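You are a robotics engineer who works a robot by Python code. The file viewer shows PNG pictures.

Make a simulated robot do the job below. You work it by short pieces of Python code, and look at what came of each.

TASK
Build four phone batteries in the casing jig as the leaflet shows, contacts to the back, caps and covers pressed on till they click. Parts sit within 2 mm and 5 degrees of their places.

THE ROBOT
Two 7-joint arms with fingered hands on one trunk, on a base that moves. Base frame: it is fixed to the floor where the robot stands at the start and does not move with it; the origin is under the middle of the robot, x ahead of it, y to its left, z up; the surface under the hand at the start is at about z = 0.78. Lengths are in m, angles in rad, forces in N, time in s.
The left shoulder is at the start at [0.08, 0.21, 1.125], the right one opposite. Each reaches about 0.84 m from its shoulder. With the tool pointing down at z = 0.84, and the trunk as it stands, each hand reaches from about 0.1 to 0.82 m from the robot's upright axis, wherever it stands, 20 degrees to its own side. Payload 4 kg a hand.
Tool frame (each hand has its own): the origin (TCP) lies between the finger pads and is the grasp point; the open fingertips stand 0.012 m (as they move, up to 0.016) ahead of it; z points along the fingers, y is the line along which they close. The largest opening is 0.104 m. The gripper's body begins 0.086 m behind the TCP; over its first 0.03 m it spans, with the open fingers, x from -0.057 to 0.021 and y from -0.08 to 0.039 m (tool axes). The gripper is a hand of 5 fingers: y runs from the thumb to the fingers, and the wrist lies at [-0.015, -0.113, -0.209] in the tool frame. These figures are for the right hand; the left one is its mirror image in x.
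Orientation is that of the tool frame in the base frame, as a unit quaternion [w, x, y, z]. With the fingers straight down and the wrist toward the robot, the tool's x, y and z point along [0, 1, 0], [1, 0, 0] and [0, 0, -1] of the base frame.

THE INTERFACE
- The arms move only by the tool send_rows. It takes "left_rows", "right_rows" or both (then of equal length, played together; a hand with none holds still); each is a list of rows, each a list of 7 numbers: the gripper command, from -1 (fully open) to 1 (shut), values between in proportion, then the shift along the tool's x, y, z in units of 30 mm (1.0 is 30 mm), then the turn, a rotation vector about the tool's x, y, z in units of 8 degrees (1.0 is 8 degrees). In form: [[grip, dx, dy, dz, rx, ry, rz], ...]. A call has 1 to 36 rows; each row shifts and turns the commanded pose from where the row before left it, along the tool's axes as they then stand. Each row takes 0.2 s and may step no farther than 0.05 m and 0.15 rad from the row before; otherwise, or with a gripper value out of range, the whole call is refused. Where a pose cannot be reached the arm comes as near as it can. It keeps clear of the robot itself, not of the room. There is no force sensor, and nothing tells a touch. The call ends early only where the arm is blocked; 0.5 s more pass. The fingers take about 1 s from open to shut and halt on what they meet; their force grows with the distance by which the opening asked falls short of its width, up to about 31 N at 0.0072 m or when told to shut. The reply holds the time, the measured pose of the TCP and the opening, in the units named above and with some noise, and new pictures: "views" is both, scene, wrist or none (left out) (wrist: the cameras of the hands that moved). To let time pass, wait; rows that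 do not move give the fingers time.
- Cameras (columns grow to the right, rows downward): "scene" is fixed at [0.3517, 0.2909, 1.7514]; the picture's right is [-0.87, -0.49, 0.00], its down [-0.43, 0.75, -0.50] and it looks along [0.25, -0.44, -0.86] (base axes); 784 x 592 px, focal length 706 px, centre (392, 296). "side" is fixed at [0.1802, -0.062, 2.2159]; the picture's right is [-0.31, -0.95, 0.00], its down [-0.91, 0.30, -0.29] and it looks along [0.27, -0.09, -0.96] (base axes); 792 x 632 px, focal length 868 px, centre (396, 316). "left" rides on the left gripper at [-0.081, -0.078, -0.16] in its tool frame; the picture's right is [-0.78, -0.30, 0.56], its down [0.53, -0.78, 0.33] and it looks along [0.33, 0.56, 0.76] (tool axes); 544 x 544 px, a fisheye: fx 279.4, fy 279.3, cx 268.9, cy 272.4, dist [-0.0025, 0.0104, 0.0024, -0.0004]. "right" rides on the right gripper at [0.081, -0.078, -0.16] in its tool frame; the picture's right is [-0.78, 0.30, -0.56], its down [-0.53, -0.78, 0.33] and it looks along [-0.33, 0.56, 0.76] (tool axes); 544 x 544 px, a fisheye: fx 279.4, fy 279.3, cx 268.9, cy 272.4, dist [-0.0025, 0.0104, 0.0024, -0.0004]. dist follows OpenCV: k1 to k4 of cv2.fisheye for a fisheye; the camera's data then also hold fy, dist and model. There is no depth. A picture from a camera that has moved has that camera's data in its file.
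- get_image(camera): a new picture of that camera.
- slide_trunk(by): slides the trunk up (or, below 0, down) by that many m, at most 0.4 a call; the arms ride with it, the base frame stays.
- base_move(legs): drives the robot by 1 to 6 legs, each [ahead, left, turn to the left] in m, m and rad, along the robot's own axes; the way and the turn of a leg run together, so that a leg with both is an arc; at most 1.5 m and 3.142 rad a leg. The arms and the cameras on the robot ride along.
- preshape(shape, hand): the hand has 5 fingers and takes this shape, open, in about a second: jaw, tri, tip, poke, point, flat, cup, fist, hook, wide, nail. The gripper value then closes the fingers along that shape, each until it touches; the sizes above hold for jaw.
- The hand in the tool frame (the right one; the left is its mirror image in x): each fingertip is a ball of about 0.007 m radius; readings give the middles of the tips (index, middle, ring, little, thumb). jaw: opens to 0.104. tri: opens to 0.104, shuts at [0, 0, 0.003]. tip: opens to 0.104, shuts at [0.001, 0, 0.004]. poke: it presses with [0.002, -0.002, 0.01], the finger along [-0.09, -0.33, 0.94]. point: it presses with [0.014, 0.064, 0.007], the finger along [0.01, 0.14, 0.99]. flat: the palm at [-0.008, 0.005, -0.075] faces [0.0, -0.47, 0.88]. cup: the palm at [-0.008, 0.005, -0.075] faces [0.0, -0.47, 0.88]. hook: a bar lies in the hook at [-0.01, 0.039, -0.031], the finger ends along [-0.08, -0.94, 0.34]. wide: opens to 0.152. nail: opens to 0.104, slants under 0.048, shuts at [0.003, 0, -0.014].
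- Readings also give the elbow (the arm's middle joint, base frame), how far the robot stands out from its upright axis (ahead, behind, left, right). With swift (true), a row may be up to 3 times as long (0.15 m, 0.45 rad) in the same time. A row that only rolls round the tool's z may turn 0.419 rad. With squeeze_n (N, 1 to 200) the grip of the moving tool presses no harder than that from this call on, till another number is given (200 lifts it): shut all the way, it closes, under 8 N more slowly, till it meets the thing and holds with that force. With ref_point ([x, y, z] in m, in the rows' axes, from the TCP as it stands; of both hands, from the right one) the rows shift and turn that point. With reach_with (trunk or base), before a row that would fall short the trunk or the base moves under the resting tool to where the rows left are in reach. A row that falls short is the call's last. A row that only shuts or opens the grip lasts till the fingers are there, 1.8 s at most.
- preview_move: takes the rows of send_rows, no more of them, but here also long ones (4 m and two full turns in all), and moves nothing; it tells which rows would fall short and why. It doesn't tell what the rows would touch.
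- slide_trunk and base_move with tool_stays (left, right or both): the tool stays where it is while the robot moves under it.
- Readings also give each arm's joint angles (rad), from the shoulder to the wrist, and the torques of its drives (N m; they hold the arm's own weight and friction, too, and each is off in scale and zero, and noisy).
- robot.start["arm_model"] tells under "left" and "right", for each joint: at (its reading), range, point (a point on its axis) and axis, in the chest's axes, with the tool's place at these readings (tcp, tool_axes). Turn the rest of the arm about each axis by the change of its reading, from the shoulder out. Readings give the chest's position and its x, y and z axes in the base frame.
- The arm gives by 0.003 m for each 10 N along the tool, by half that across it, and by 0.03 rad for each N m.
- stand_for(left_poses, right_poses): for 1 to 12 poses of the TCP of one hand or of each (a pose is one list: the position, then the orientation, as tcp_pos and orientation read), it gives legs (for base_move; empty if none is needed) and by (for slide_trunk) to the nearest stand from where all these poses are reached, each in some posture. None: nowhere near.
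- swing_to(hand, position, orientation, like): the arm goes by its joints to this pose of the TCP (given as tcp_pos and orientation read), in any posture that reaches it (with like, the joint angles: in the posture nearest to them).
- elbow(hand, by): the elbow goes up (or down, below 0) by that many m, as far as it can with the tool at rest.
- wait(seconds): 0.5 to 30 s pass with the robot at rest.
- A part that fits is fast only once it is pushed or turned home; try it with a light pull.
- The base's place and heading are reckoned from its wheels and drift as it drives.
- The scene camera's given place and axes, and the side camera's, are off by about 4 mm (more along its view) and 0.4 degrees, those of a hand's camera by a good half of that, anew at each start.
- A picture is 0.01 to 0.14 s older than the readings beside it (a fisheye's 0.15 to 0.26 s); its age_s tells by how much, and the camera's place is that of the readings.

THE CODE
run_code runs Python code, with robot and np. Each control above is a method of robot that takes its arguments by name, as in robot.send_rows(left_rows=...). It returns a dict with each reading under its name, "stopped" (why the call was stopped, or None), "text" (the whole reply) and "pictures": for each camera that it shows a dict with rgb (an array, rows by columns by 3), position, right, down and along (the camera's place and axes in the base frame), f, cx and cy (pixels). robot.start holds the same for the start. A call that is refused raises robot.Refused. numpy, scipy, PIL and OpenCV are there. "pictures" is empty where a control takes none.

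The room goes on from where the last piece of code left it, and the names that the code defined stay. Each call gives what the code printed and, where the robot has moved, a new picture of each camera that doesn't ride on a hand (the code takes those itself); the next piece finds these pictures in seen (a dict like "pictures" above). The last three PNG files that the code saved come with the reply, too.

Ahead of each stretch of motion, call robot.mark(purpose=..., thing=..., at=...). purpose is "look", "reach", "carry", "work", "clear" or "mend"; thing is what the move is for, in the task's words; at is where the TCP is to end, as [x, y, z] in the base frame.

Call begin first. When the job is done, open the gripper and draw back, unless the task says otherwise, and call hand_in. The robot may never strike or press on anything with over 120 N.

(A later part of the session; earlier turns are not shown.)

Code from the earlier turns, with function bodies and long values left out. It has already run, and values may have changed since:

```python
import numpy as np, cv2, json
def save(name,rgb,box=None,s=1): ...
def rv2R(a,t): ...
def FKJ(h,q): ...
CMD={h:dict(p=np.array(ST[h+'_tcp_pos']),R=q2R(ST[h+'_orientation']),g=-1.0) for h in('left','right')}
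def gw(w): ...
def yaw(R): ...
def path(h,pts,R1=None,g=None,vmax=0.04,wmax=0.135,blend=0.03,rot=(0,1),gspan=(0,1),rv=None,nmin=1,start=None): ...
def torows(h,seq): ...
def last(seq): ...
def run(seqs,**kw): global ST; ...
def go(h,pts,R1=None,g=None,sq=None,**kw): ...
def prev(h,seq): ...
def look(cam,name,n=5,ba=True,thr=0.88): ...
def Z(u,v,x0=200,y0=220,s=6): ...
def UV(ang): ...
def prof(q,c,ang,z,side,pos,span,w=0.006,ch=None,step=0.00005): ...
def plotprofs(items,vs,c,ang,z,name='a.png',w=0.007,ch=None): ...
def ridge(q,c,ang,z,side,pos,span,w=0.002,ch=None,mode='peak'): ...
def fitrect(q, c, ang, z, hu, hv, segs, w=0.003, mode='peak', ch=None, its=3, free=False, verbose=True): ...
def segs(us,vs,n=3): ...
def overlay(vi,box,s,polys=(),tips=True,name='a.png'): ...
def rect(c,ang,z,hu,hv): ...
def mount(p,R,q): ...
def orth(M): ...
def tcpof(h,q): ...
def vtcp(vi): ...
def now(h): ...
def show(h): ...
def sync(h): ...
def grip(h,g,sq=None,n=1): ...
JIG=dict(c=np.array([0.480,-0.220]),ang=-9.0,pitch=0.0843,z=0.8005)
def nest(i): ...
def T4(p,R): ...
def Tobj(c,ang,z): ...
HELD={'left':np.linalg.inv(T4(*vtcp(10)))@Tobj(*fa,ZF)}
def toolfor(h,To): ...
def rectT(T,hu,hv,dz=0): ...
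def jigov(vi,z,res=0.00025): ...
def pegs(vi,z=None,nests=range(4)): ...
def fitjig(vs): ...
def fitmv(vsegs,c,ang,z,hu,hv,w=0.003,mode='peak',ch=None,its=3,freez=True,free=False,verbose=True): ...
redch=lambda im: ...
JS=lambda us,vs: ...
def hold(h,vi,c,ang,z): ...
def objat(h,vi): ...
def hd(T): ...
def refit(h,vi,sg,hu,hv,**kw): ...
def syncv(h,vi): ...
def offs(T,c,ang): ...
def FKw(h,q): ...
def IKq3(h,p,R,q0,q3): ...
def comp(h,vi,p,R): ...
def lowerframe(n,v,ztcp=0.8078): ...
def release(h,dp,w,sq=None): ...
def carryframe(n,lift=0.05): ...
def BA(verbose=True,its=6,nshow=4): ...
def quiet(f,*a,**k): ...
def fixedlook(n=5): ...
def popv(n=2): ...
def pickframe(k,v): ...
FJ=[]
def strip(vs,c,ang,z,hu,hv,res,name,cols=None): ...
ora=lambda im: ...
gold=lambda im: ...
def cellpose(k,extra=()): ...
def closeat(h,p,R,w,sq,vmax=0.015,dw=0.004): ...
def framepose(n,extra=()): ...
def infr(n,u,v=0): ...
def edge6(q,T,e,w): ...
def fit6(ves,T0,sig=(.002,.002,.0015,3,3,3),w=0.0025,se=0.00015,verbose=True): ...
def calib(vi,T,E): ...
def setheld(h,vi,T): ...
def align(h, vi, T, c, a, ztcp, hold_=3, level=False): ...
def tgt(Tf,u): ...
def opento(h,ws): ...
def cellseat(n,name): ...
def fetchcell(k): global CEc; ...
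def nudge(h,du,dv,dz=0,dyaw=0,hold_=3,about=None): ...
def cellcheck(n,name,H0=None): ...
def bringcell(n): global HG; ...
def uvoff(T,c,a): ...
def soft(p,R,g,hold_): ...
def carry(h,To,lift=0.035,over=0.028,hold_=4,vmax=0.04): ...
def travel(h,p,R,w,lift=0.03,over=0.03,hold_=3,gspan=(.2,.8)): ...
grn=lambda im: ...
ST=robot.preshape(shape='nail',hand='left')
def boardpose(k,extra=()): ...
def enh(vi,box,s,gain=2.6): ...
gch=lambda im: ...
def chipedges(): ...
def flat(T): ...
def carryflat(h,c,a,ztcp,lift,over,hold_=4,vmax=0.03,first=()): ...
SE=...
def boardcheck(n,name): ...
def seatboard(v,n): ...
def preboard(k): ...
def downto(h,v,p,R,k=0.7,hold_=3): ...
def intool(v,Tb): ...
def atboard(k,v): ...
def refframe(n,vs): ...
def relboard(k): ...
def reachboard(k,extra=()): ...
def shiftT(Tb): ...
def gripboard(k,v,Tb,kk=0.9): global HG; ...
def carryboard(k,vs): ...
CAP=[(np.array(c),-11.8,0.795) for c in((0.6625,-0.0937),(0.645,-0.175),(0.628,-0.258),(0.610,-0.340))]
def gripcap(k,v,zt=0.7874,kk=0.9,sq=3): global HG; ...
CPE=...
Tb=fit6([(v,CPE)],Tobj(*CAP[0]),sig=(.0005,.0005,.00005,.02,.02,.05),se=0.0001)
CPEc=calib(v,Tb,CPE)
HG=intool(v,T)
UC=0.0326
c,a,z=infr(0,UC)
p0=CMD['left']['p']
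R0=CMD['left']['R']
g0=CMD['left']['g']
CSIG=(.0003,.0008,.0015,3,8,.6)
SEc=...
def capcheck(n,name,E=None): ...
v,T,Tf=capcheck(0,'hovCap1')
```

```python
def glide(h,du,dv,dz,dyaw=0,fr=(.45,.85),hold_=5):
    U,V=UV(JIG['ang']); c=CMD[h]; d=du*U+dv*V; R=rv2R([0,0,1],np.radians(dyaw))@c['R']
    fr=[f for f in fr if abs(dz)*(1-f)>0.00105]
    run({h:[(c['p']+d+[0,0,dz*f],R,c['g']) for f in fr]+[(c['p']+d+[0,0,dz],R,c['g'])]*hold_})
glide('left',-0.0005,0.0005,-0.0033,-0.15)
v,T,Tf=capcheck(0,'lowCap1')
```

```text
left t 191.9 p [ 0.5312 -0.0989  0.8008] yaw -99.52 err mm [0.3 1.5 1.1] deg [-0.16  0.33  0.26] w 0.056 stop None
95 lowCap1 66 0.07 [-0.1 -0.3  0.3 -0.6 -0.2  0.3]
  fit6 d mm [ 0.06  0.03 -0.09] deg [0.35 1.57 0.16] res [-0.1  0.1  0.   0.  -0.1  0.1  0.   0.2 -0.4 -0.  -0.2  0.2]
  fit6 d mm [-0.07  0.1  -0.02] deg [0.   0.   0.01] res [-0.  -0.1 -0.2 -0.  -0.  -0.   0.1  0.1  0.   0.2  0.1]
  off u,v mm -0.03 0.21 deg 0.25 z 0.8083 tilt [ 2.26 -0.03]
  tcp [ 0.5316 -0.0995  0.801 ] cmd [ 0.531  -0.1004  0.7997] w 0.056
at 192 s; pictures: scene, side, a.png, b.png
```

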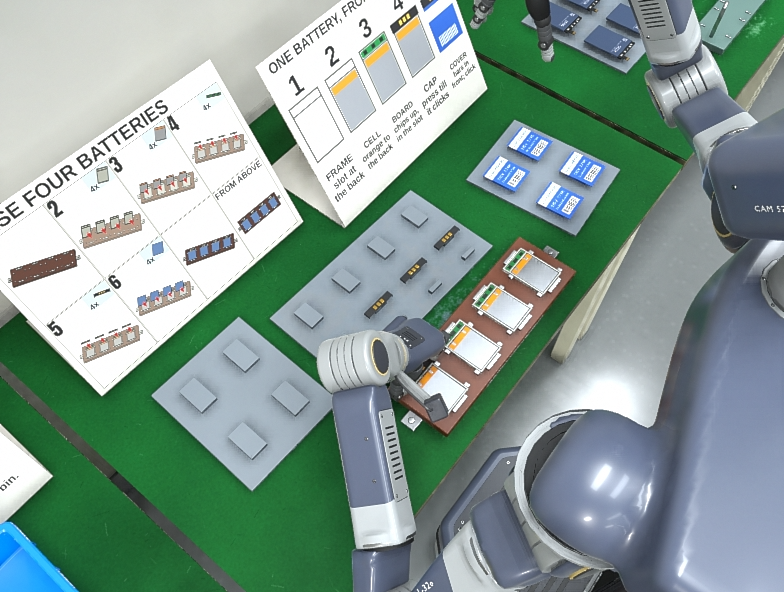

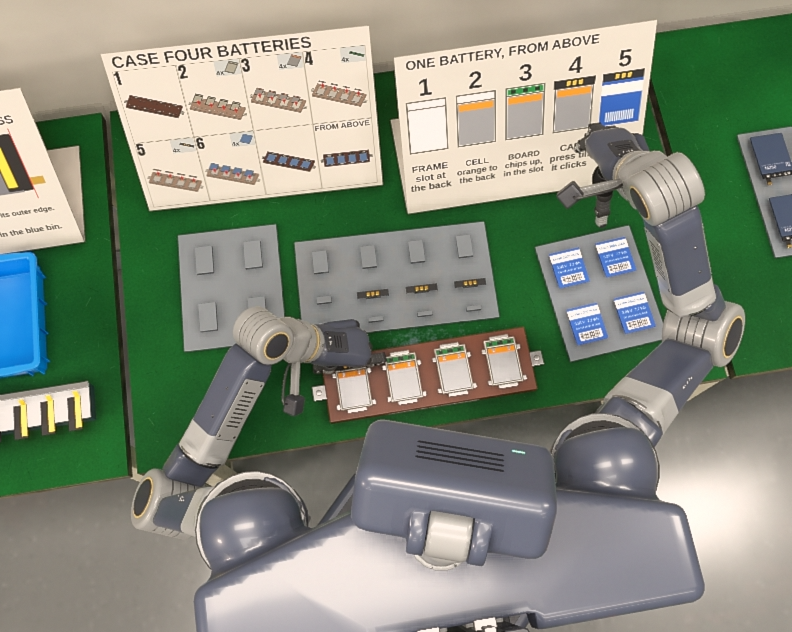

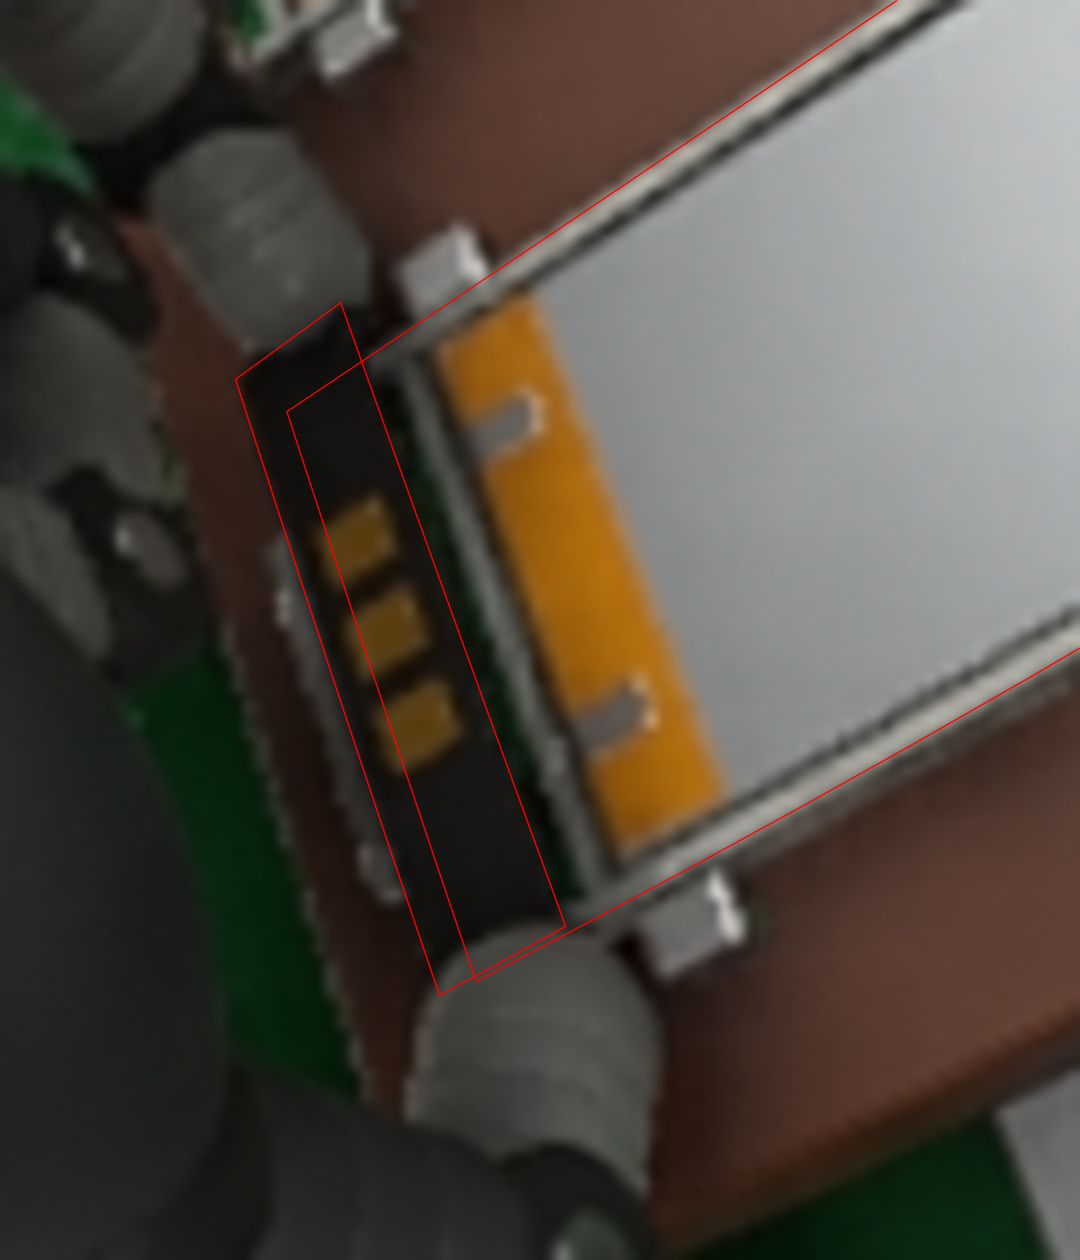

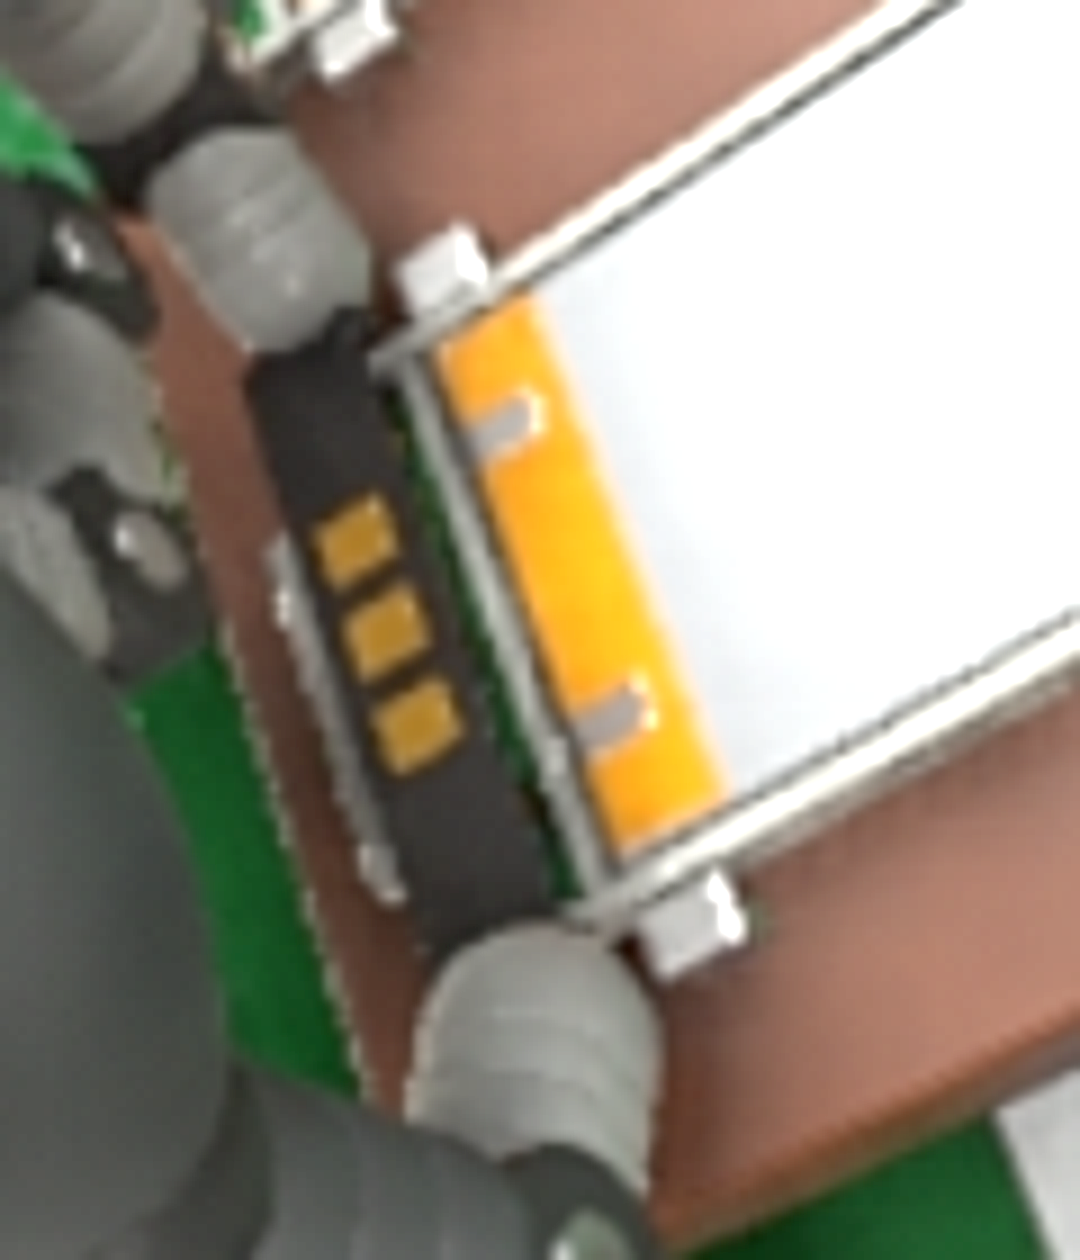

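```python
glide('left',0,-0.0002,-0.0038,-0.1,fr=(.35,.68))
v,T,Tf=capcheck(0,'inCap1',SEc[:8]); print(ST['left_fingertips'])
```

```text
left t 193.4 p [ 0.5322 -0.098   0.7969] yaw -99.94 err mm [1.3 2.6 1. ] deg [-0.19  0.35 -0.06] w 0.056 stop None
96 inCap1 65 0.08 [ 0.2  1.   1.5 -0.5 -1.3  0.5]
  fit6 d mm [ 0.07 -0.21  0.17] deg [1.37 3.38 0.29] res [-0.1  0.1 -0.   0.  -0.   0.1 -0.   0.1 -0.1  0.  -0.1  0.1]
  fit6 d mm [ 0.09  0.37 -0.  ] deg [ 0.  -0.   0.1] res [-0.1  0.  -0.   0.   0.1  0.   0.1 -0.1]
  off u,v mm -0.13 -0.2 deg -0.21 z 0.8048 tilt [ 3.91 -1.37]
  tcp [ 0.5317 -0.0994  0.7972] cmd [ 0.5309 -0.1006  0.7959] w 0.056
[[-0.0001, 0.0339, -0.0081], [0.007, -0.004, -0.0531], [0.0248, -0.0056, -0.0608], [0.037, -0.0073, -0.067], [0.0002, -0.0336, -0.01]]
at 193 s; pictures: scene, side, a.png, b.png
```

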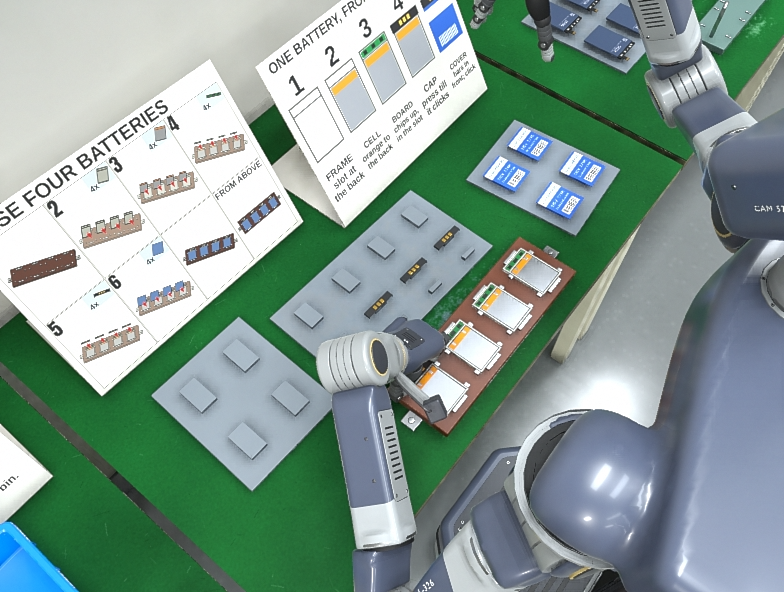

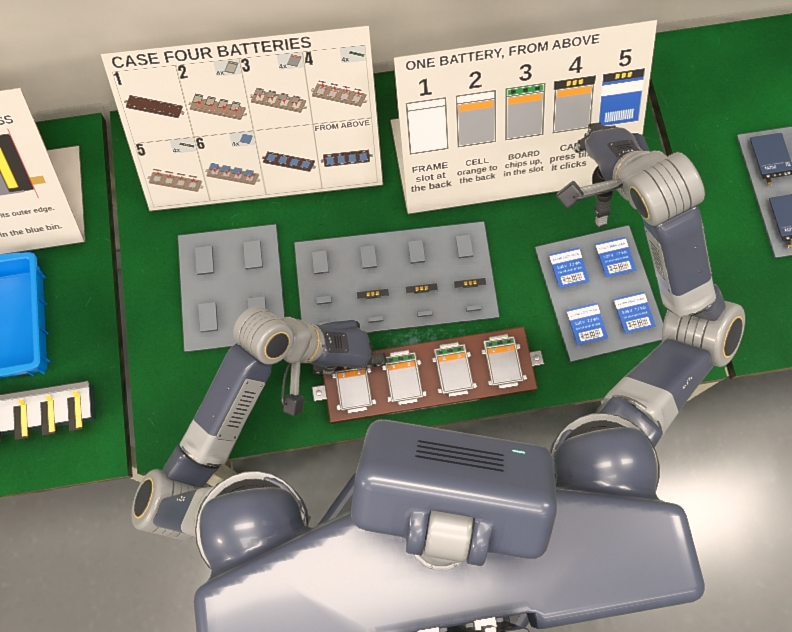

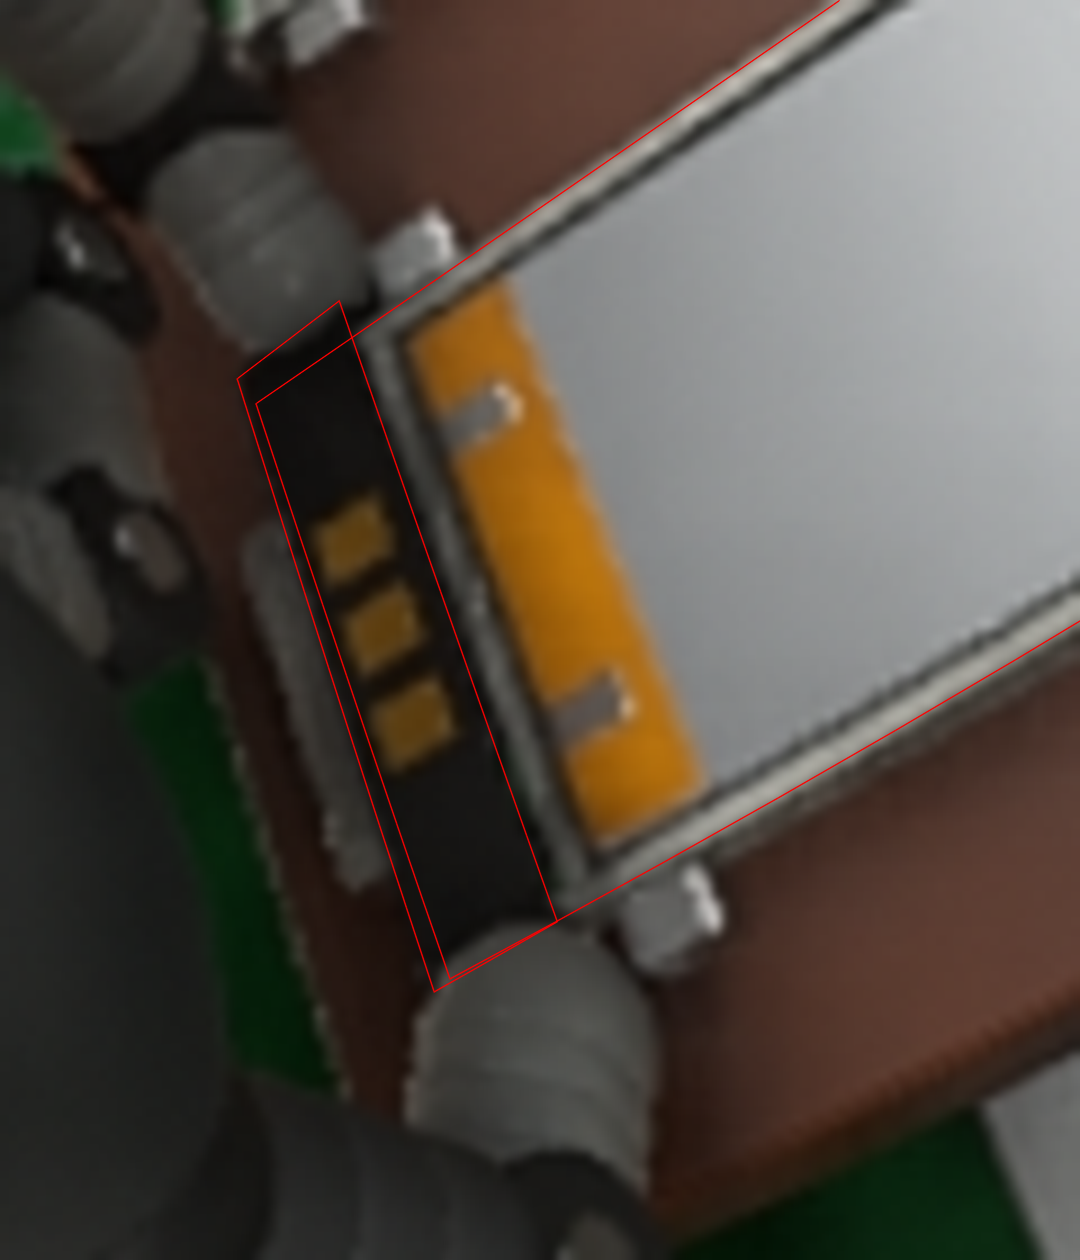

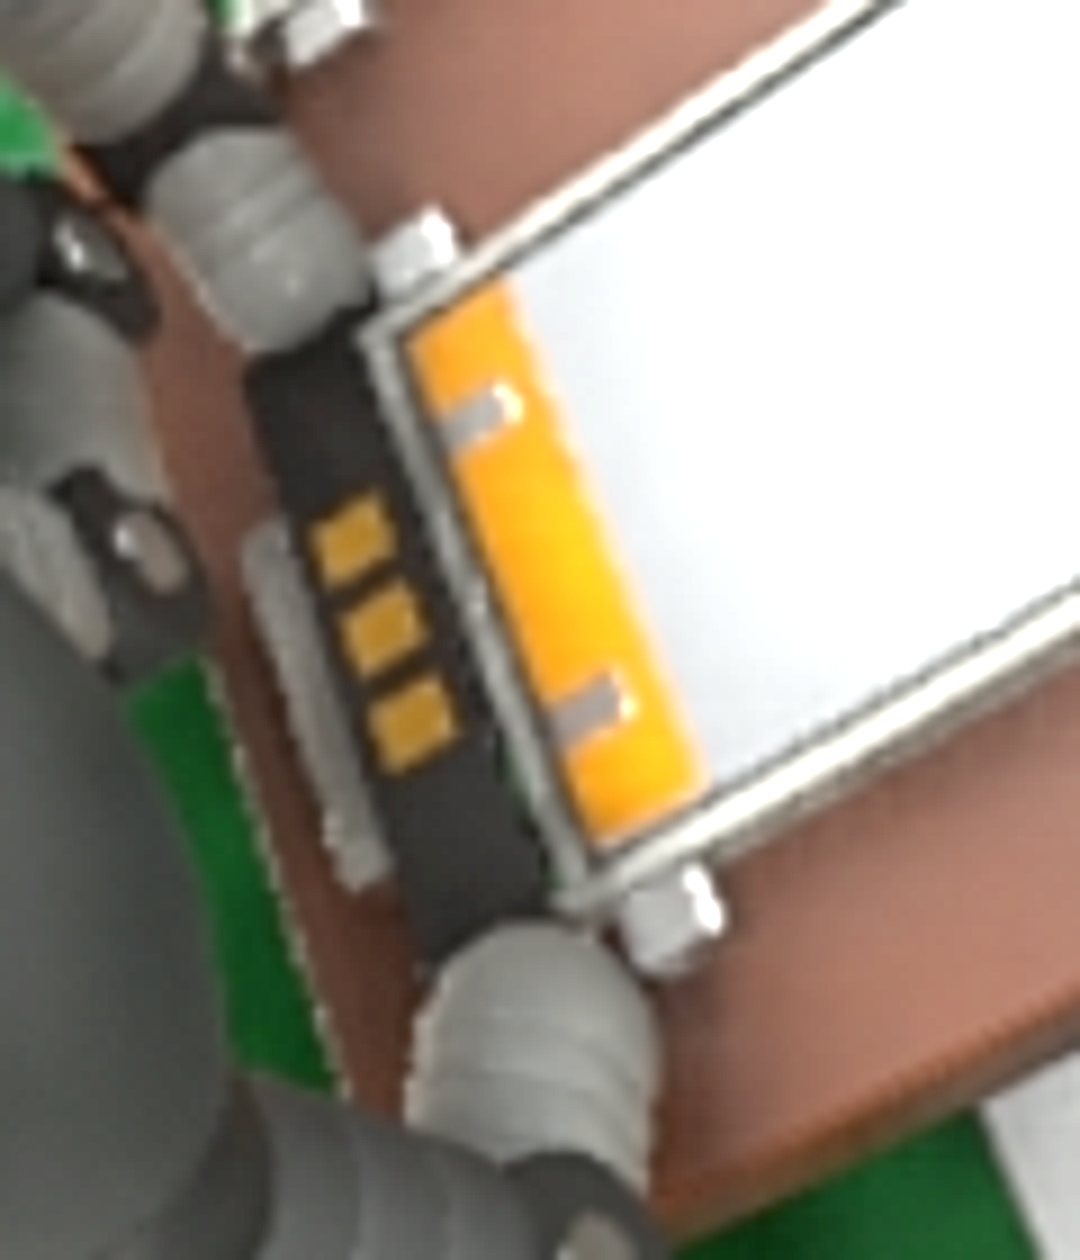

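```python
FJ[0]=(Tf[:2,3].copy(),hd(Tf),FJ[0][2])
c=CMD['left']; p=c['p'].copy(); R=c['R']
robot.mark(purpose='clear',thing='cap 1',at=[float(p[0]),float(p[1]),float(p[2]+0.015)])
g=gw(0.0595)
run({'left':[(p,R,g),(p+[0,0,.0012],R,g),(p+[0,0,.0028],R,g),(p+[0,0,.005],R,g),(p+[0,0,.009],R,g),(p+[0,0,.013],R,g),(p+[0,0,.015],R,gw(.055)),(p+[0,0,.015],R,gw(.045)),(p+[0,0,.012],R,gw(.035)),(p+[0,0,.009],R,gw(.03))]+[(p+[0,0,.0075],R,gw(.03))]*5},squeeze_n=200)
def capseat(n,v,z0=0.8035,sz=.0015,su=.0004):
    Tf=fit6([(v,SEc[:8])],Tobj(*FJ[n]),sig=(.0006,.0006,.00005,.01,.01,.3)); T0=Tf@T4([UC,0,z0-Tf[2,3]],np.eye(3))
    T=fit6([(v,CPEc)],T0,sig=(su,.0003,sz,3,2,.5),se=0.0001); offs(T,*tgt(Tf,UC)); print('  tcp',vtcp(v)[0].round(4),'cmd',CMD['left']['p'].round(4),'w',ST['left_gripper_width'],ST['left_fingertips'][0],ST['left_fingertips'][4])
    overlay(v,(220,250,340,390),9,[rectT(T,.0058,.0273),rectT(Tf,.0383,.0258)],tips=False)
    save('b.png',enh(v,(220,250,340,390),9,1.8)); return T,Tf
v=look('left','relCap1'); T,Tf=capseat(0,v); TQ0=np.array(ST['left_joint_torques']) if 'left_joint_torques' in ST else None
print([k for k in ST if k.startswith('left')])
```

```text
left t 197.2 p [ 0.5318 -0.0997  0.8041] yaw -99.99 err mm [0.9 0.9 0.7] deg [-0.22  0.32 -0.11] w 0.0289 stop None
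97 relCap1 67 0.08 [-0.9  1.6  0.6  0.5 -0.5  0.8]
  fit6 d mm [ 0.02  0.04 -0.  ] deg [ 0.   -0.    0.11] res [-0.1 -0.   0.   0.   0.1  0.   0.1 -0.1]
  fit6 d mm [-0.23 -0.25  0.45] deg [-0.22  0.93  0.2 ] res [-1.1  0.   0.1  0.  -0.1 -0.  -0.   0.2 -0.4  0.1 -0.2  0.1]
  off u,v mm -0.23 -0.25 deg 0.19 z 0.804 tilt [0.95 0.07]
  tcp [ 0.5312 -0.1001  0.8031] cmd [ 0.5309 -0.1006  0.8034] w 0.0289 [-0.002, 0.0216, -0.0136] [-0.0024, -0.0227, -0.0135]
['left_tcp_pos', 'left_orientation', 'left_gripper_width', 'left_shape', 'left_fingertips', 'left_joint angles', 'left_joint torques', 'left_elbow', "left joints allow a turn about the tool's z of"]
at 197 s; pictures: scene, side, a.png, b.png
```

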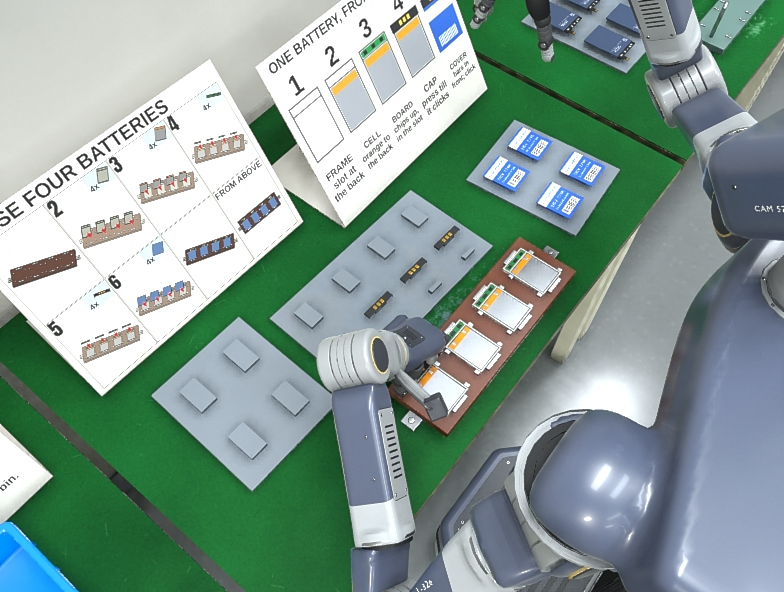

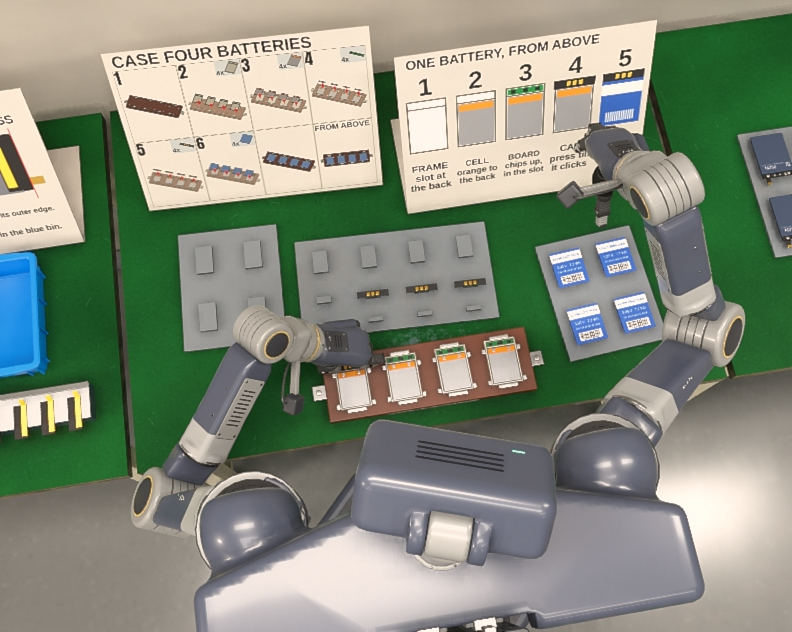

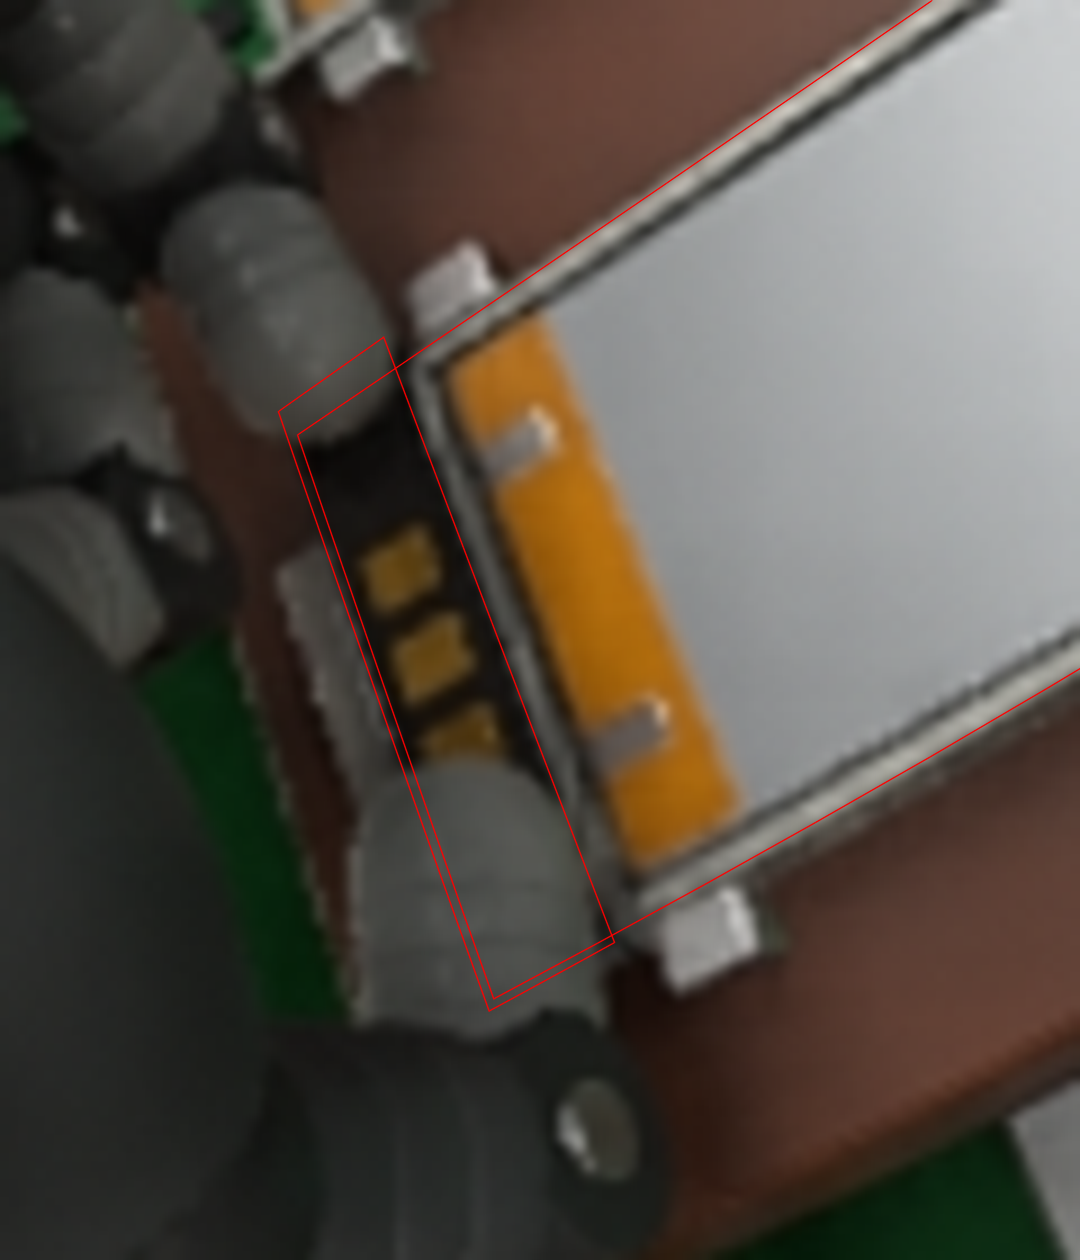

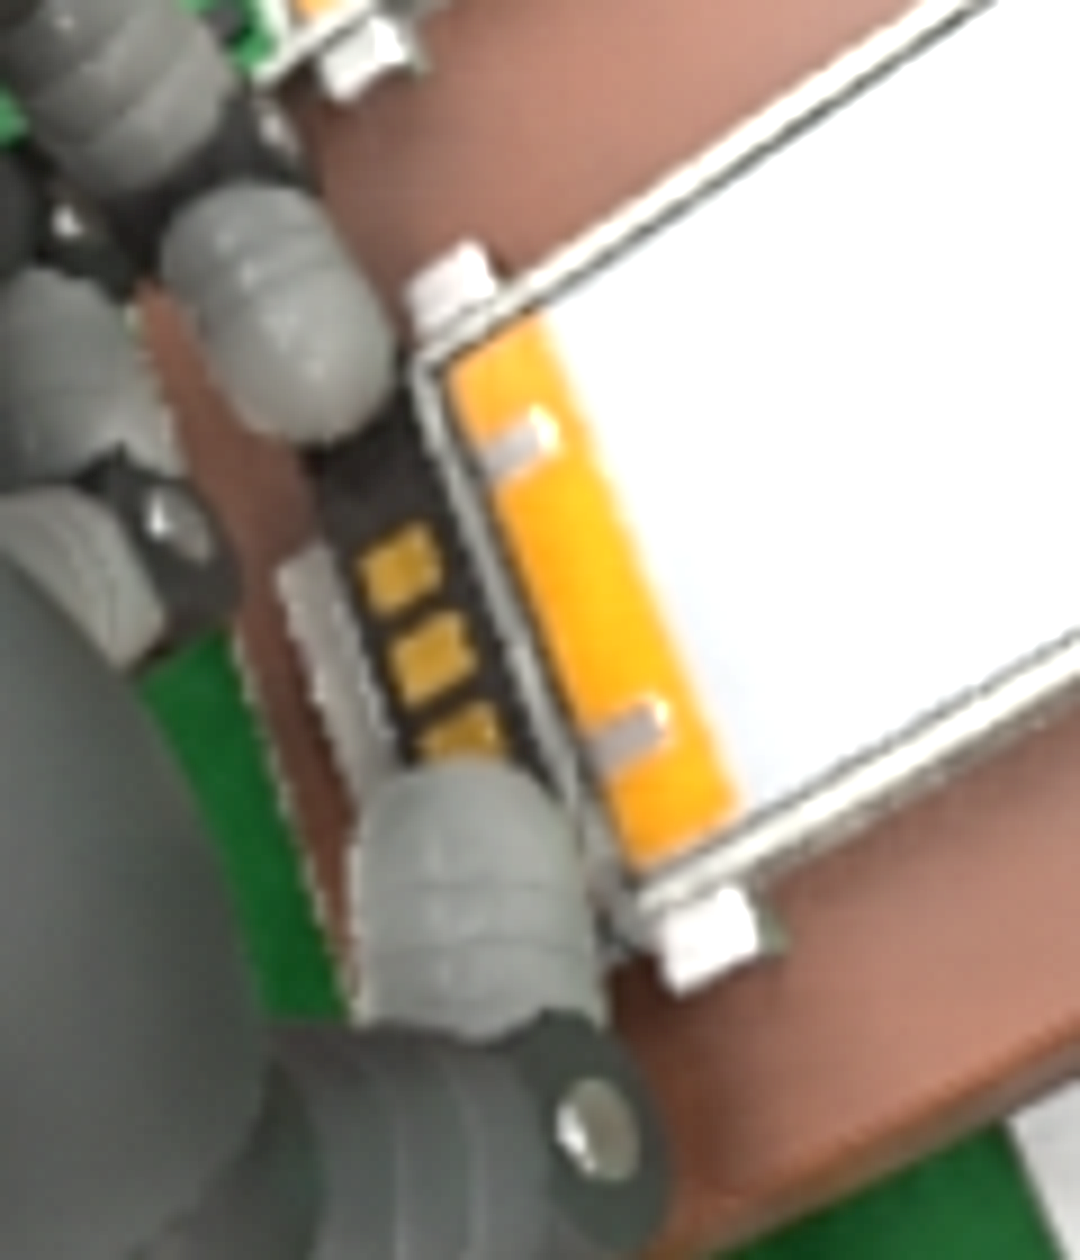

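```python
def tq(h): return np.array(ST[h+'_joint torques'])
TQ0=tq('left'); print(TQ0, ST['left_joint angles'])
def pressmove(h,v,c,a,zs,tipx=-0.002,tipy=-0.0005):
    pm,Rm=vtcp(v); goal=np.r_[c,0]-Rm[:,0]*tipx-Rm[:,1]*tipy; d=goal-pm; C=CMD[h]; p=C['p']+np.r_[d[:2],0]
    run({h:[(np.r_[p[:2],z_],C['R'],C['g']) for z_ in zs]})
c_,a_=tgt(Tf,UC)
robot.mark(purpose='work',thing='cap 1',at=[float(c_[0]),float(c_[1]),0.797])
pressmove('left',v,c_,a_,(0.8022,0.801,0.799,0.797,0.795,0.793,0.793,0.793,0.793))
v=look('left','prsCap1'); T,Tf=capseat(0,v); print(tq('left')-TQ0)
```

```text
[0.   6.14 2.06 1.8  0.61 0.5  0.07] [0.993, 0.656, -1.419, 1.946, 1.199, -1.52, -0.803]
left t 199.5 p [ 0.5342 -0.1006  0.7957] yaw -100.09 err mm [-0.1  0.9  2.7] deg [-0.31  0.25 -0.21] w 0.0307 stop None
98 prsCap1 64 0.07 [ 0.1  0.3 -0.7 -0.7 -0.5 -0.1]
  fit6 d mm [-0.02  0.07 -0.01] deg [ 0.   -0.    0.12] res [-0.1 -0.  -0.   0.   0.1  0.1  0.1 -0.1]
  fit6 d mm [-0.54 -0.41  0.2 ] deg [-0.26  1.55  0.08] res [-0.2  0.   0.1 -0.1 -0.   0.1 -0.   0.1 -0.3  0.  -0.2  0.2]
  off u,v mm -0.54 -0.41 deg 0.07 z 0.8037 tilt [1.57 0.01]
  tcp [ 0.5343 -0.1011  0.7963] cmd [ 0.5343 -0.1015  0.793 ] w 0.0307 [-0.0027, 0.0216, -0.0149] [-0.0023, -0.0223, -0.0161]
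[-0.38 -0.22 -1.76 -1.91 -0.9  -0.74 -0.09]
at 199 s; pictures: scene, side, a.png, b.png
```

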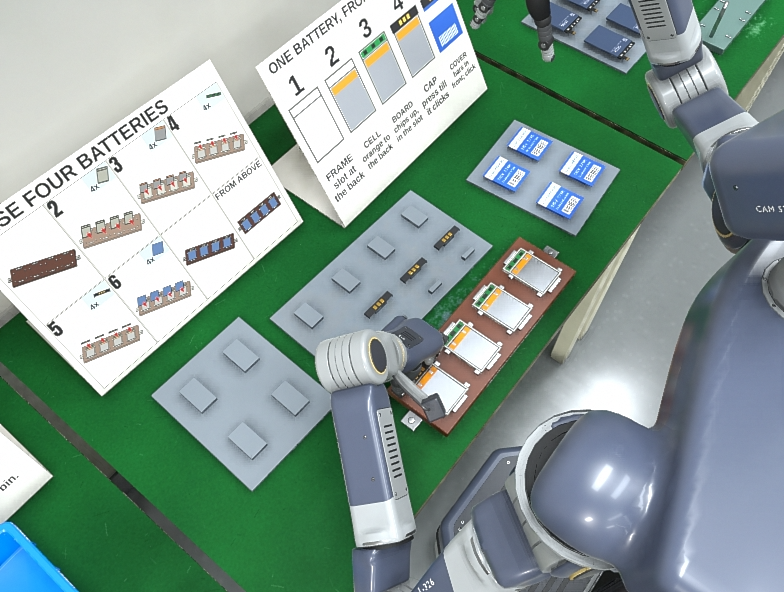

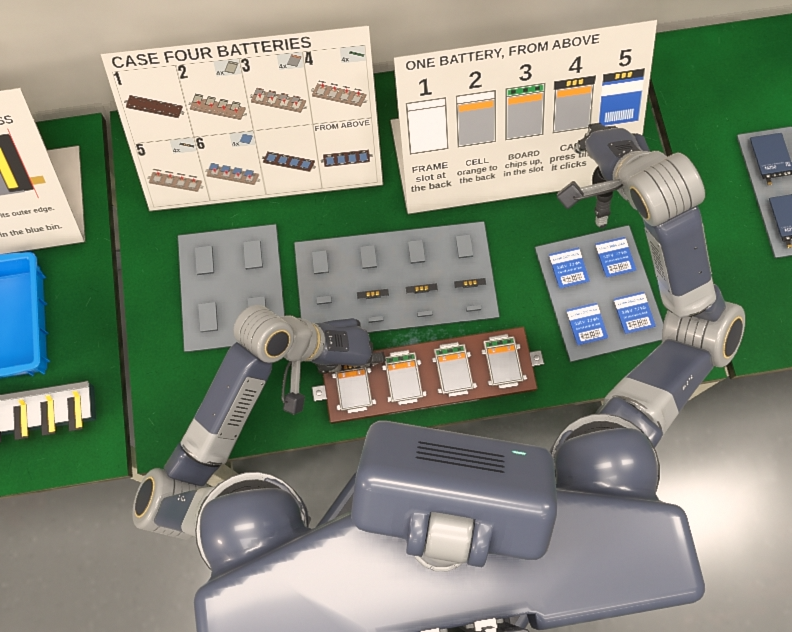

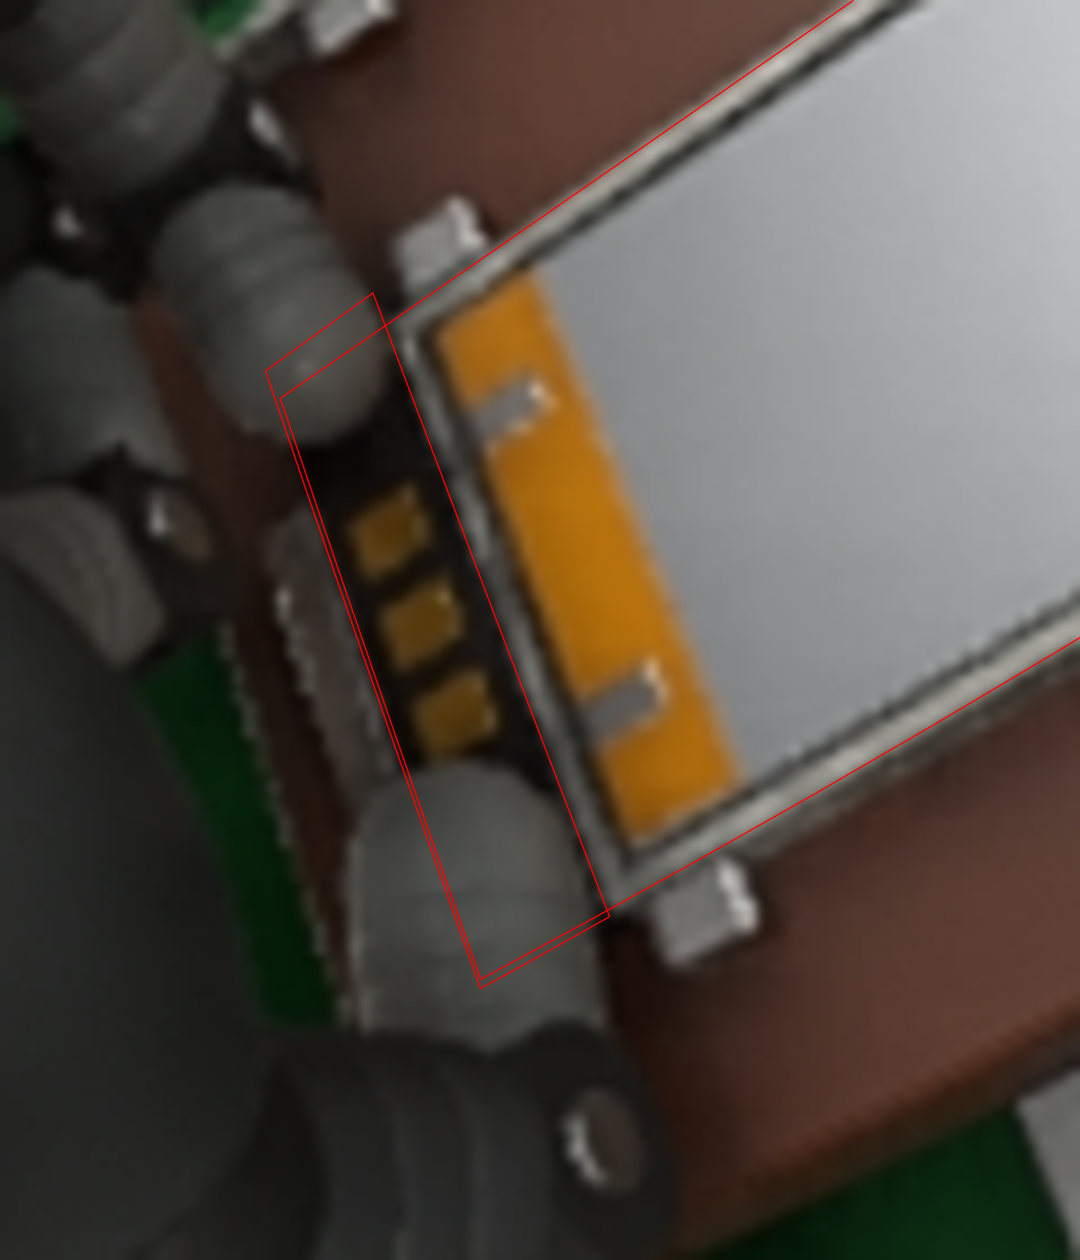

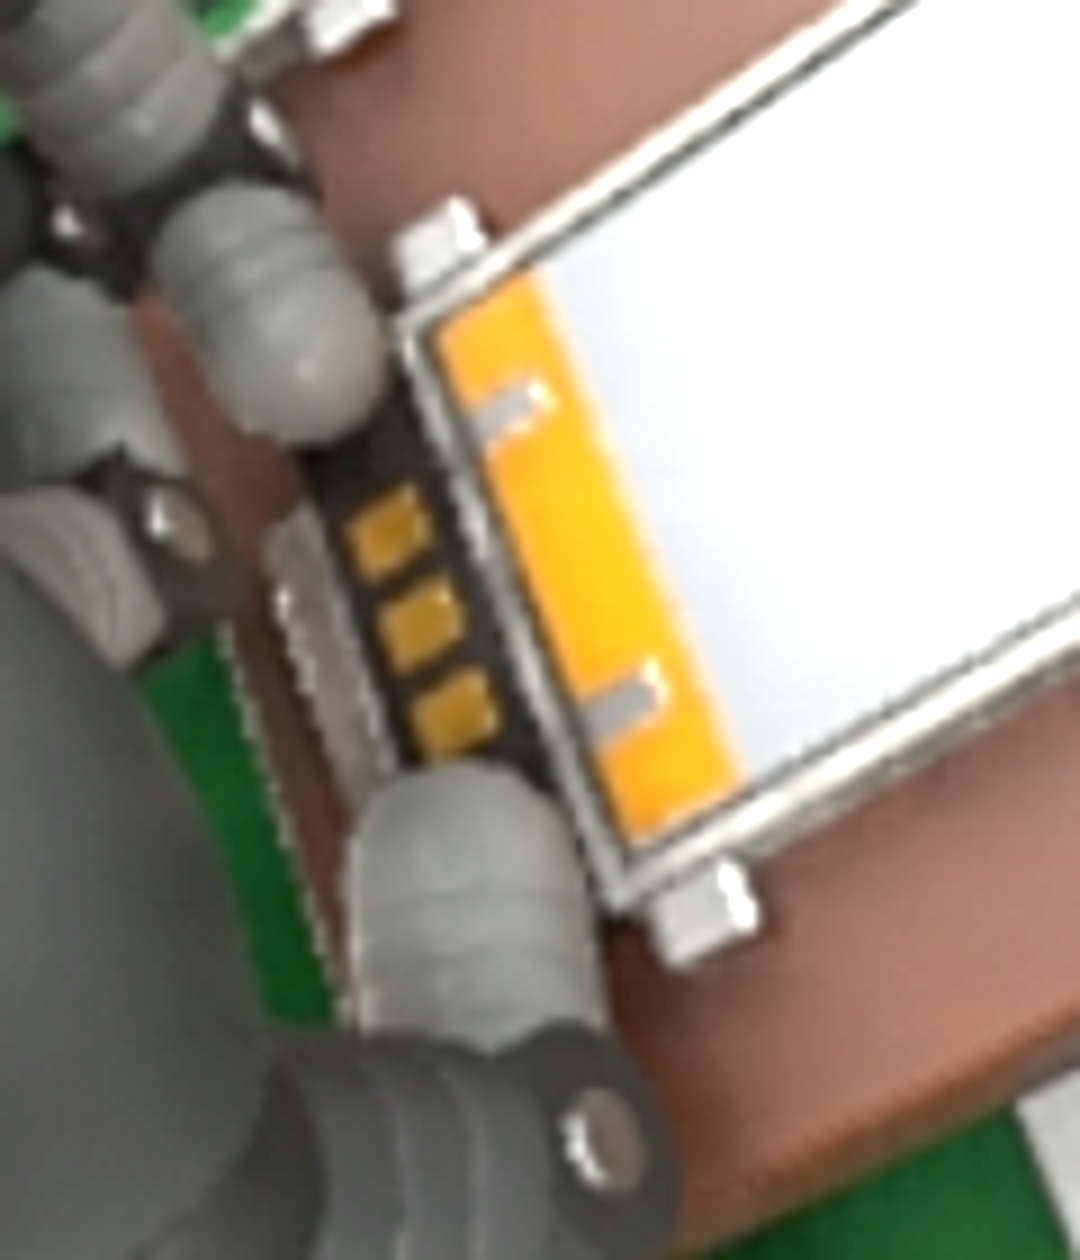

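```python
def force(h,t0):
    q=np.array(ST[h+'_joint angles']); x0=FKw(h,q)[0]; J=np.array([(FKw(h,q+1e-5*np.eye(7)[i])[0]-x0)/1e-5 for i in range(7)])
    d=tq(h)-t0; F=np.linalg.lstsq(J,d,rcond=None)[0]; print('  F',F.round(1),'Fz only',round(J[:,2]@d/(J[:,2]@J[:,2]),1),'res',(d-J@F).round(2)); return F
force('left',TQ0)
E2=[e for e in CPEc if not(e[0]=='v' and e[1]>0.008) and not (e[0]=='u' and e[2][0]>0.003)]
for i in (96,97,98):
    Tf_=fit6([(i,SEc[:8])],Tobj(*FJ[0]),sig=(.0006,.0006,.00005,.01,.01,.3),verbose=False)
    T_=fit6([(i,E2)],Tf_@T4([UC,0,0.0012],np.eye(3)),sig=(.002,.002,.00001,.01,.01,.5),se=0.0001,verbose=False); offs(T_,*tgt(Tf_,UC))
```

```text
F [-0.5 -0.1 -8.9] Fz only -9.0 res [-0.28  0.18 -0.01  0.07 -0.17 -0.07 -0.03]
  off u,v mm 0.62 -1.05 deg -0.22 z 0.8032 tilt [-0. -0.]
  off u,v mm 0.17 -0.62 deg 0.05 z 0.8032 tilt [-0. -0.]
  off u,v mm -0.3 -0.63 deg 0.13 z 0.8032 tilt [-0. -0.]
at 199 s; pictures: none, as the robot has not moved
```

```python
C=CMD['left']; p=C['p'].copy()
run({'left':[(np.r_[p[:2],z_],C['R'],C['g']) for z_ in (0.791,0.7888,0.7865,0.7865,0.7865,0.7865)]})
v=look('left','prsCap1b'); T,Tf=capseat(0,v); force('left',TQ0)
def capflat(n,i,E=E2,dz=0.0012):
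    Tf_=fit6([(i,SEc[:8])],Tobj(*FJ[n]),sig=(.0006,.0006,.00005,.01,.01,.3),verbose=False)
    T_=fit6([(i,E)],Tf_@T4([UC,0,dz],np.eye(3)),sig=(.002,.002,.00001,.01,.01,.5),se=0.0001,verbose=False); offs(T_,*tgt(Tf_,UC))
capflat(0,v)
```

```text
left t 201.1 p [ 0.5337 -0.1016  0.796 ] yaw -99.94 err mm [-0.6 -0.1  9.5] deg [-0.53  0.13 -0.06] w 0.03 stop None
99 prsCap1b 63 0.06 [ 0.2  0.7 -0.7 -0.2  0.9  0.2]
  fit6 d mm [-0.26 -0.58 -0.  ] deg [ 0.   -0.    0.14] res [-0.  -0.  -0.   0.   0.   0.   0.1 -0.1]
  fit6 d mm [-0.11 -0.1  -0.5 ] deg [0.21 0.87 0.05] res [-0.2 -0.   0.1 -0.1 -0.   0.1  0.   0.  -0.1 -0.1  0.   0.1]
  off u,v mm -0.11 -0.1 deg 0.06 z 0.803 tilt [ 0.83 -0.34]
  tcp [ 0.5343 -0.1012  0.7956] cmd [ 0.5343 -0.1015  0.7865] w 0.03 [-0.0021, 0.0223, -0.0143] [-0.0026, -0.0229, -0.0153]
  F [ -1.6  -1.2 -20. ] Fz only -20.0 res [-0.58  0.35  0.06  0.07 -0.25 -0.18 -0.  ]
  off u,v mm -0.23 0.1 deg -0.15 z 0.8033 tilt [-0. -0.]
at 201 s; pictures: scene, side, a.png, b.png
```

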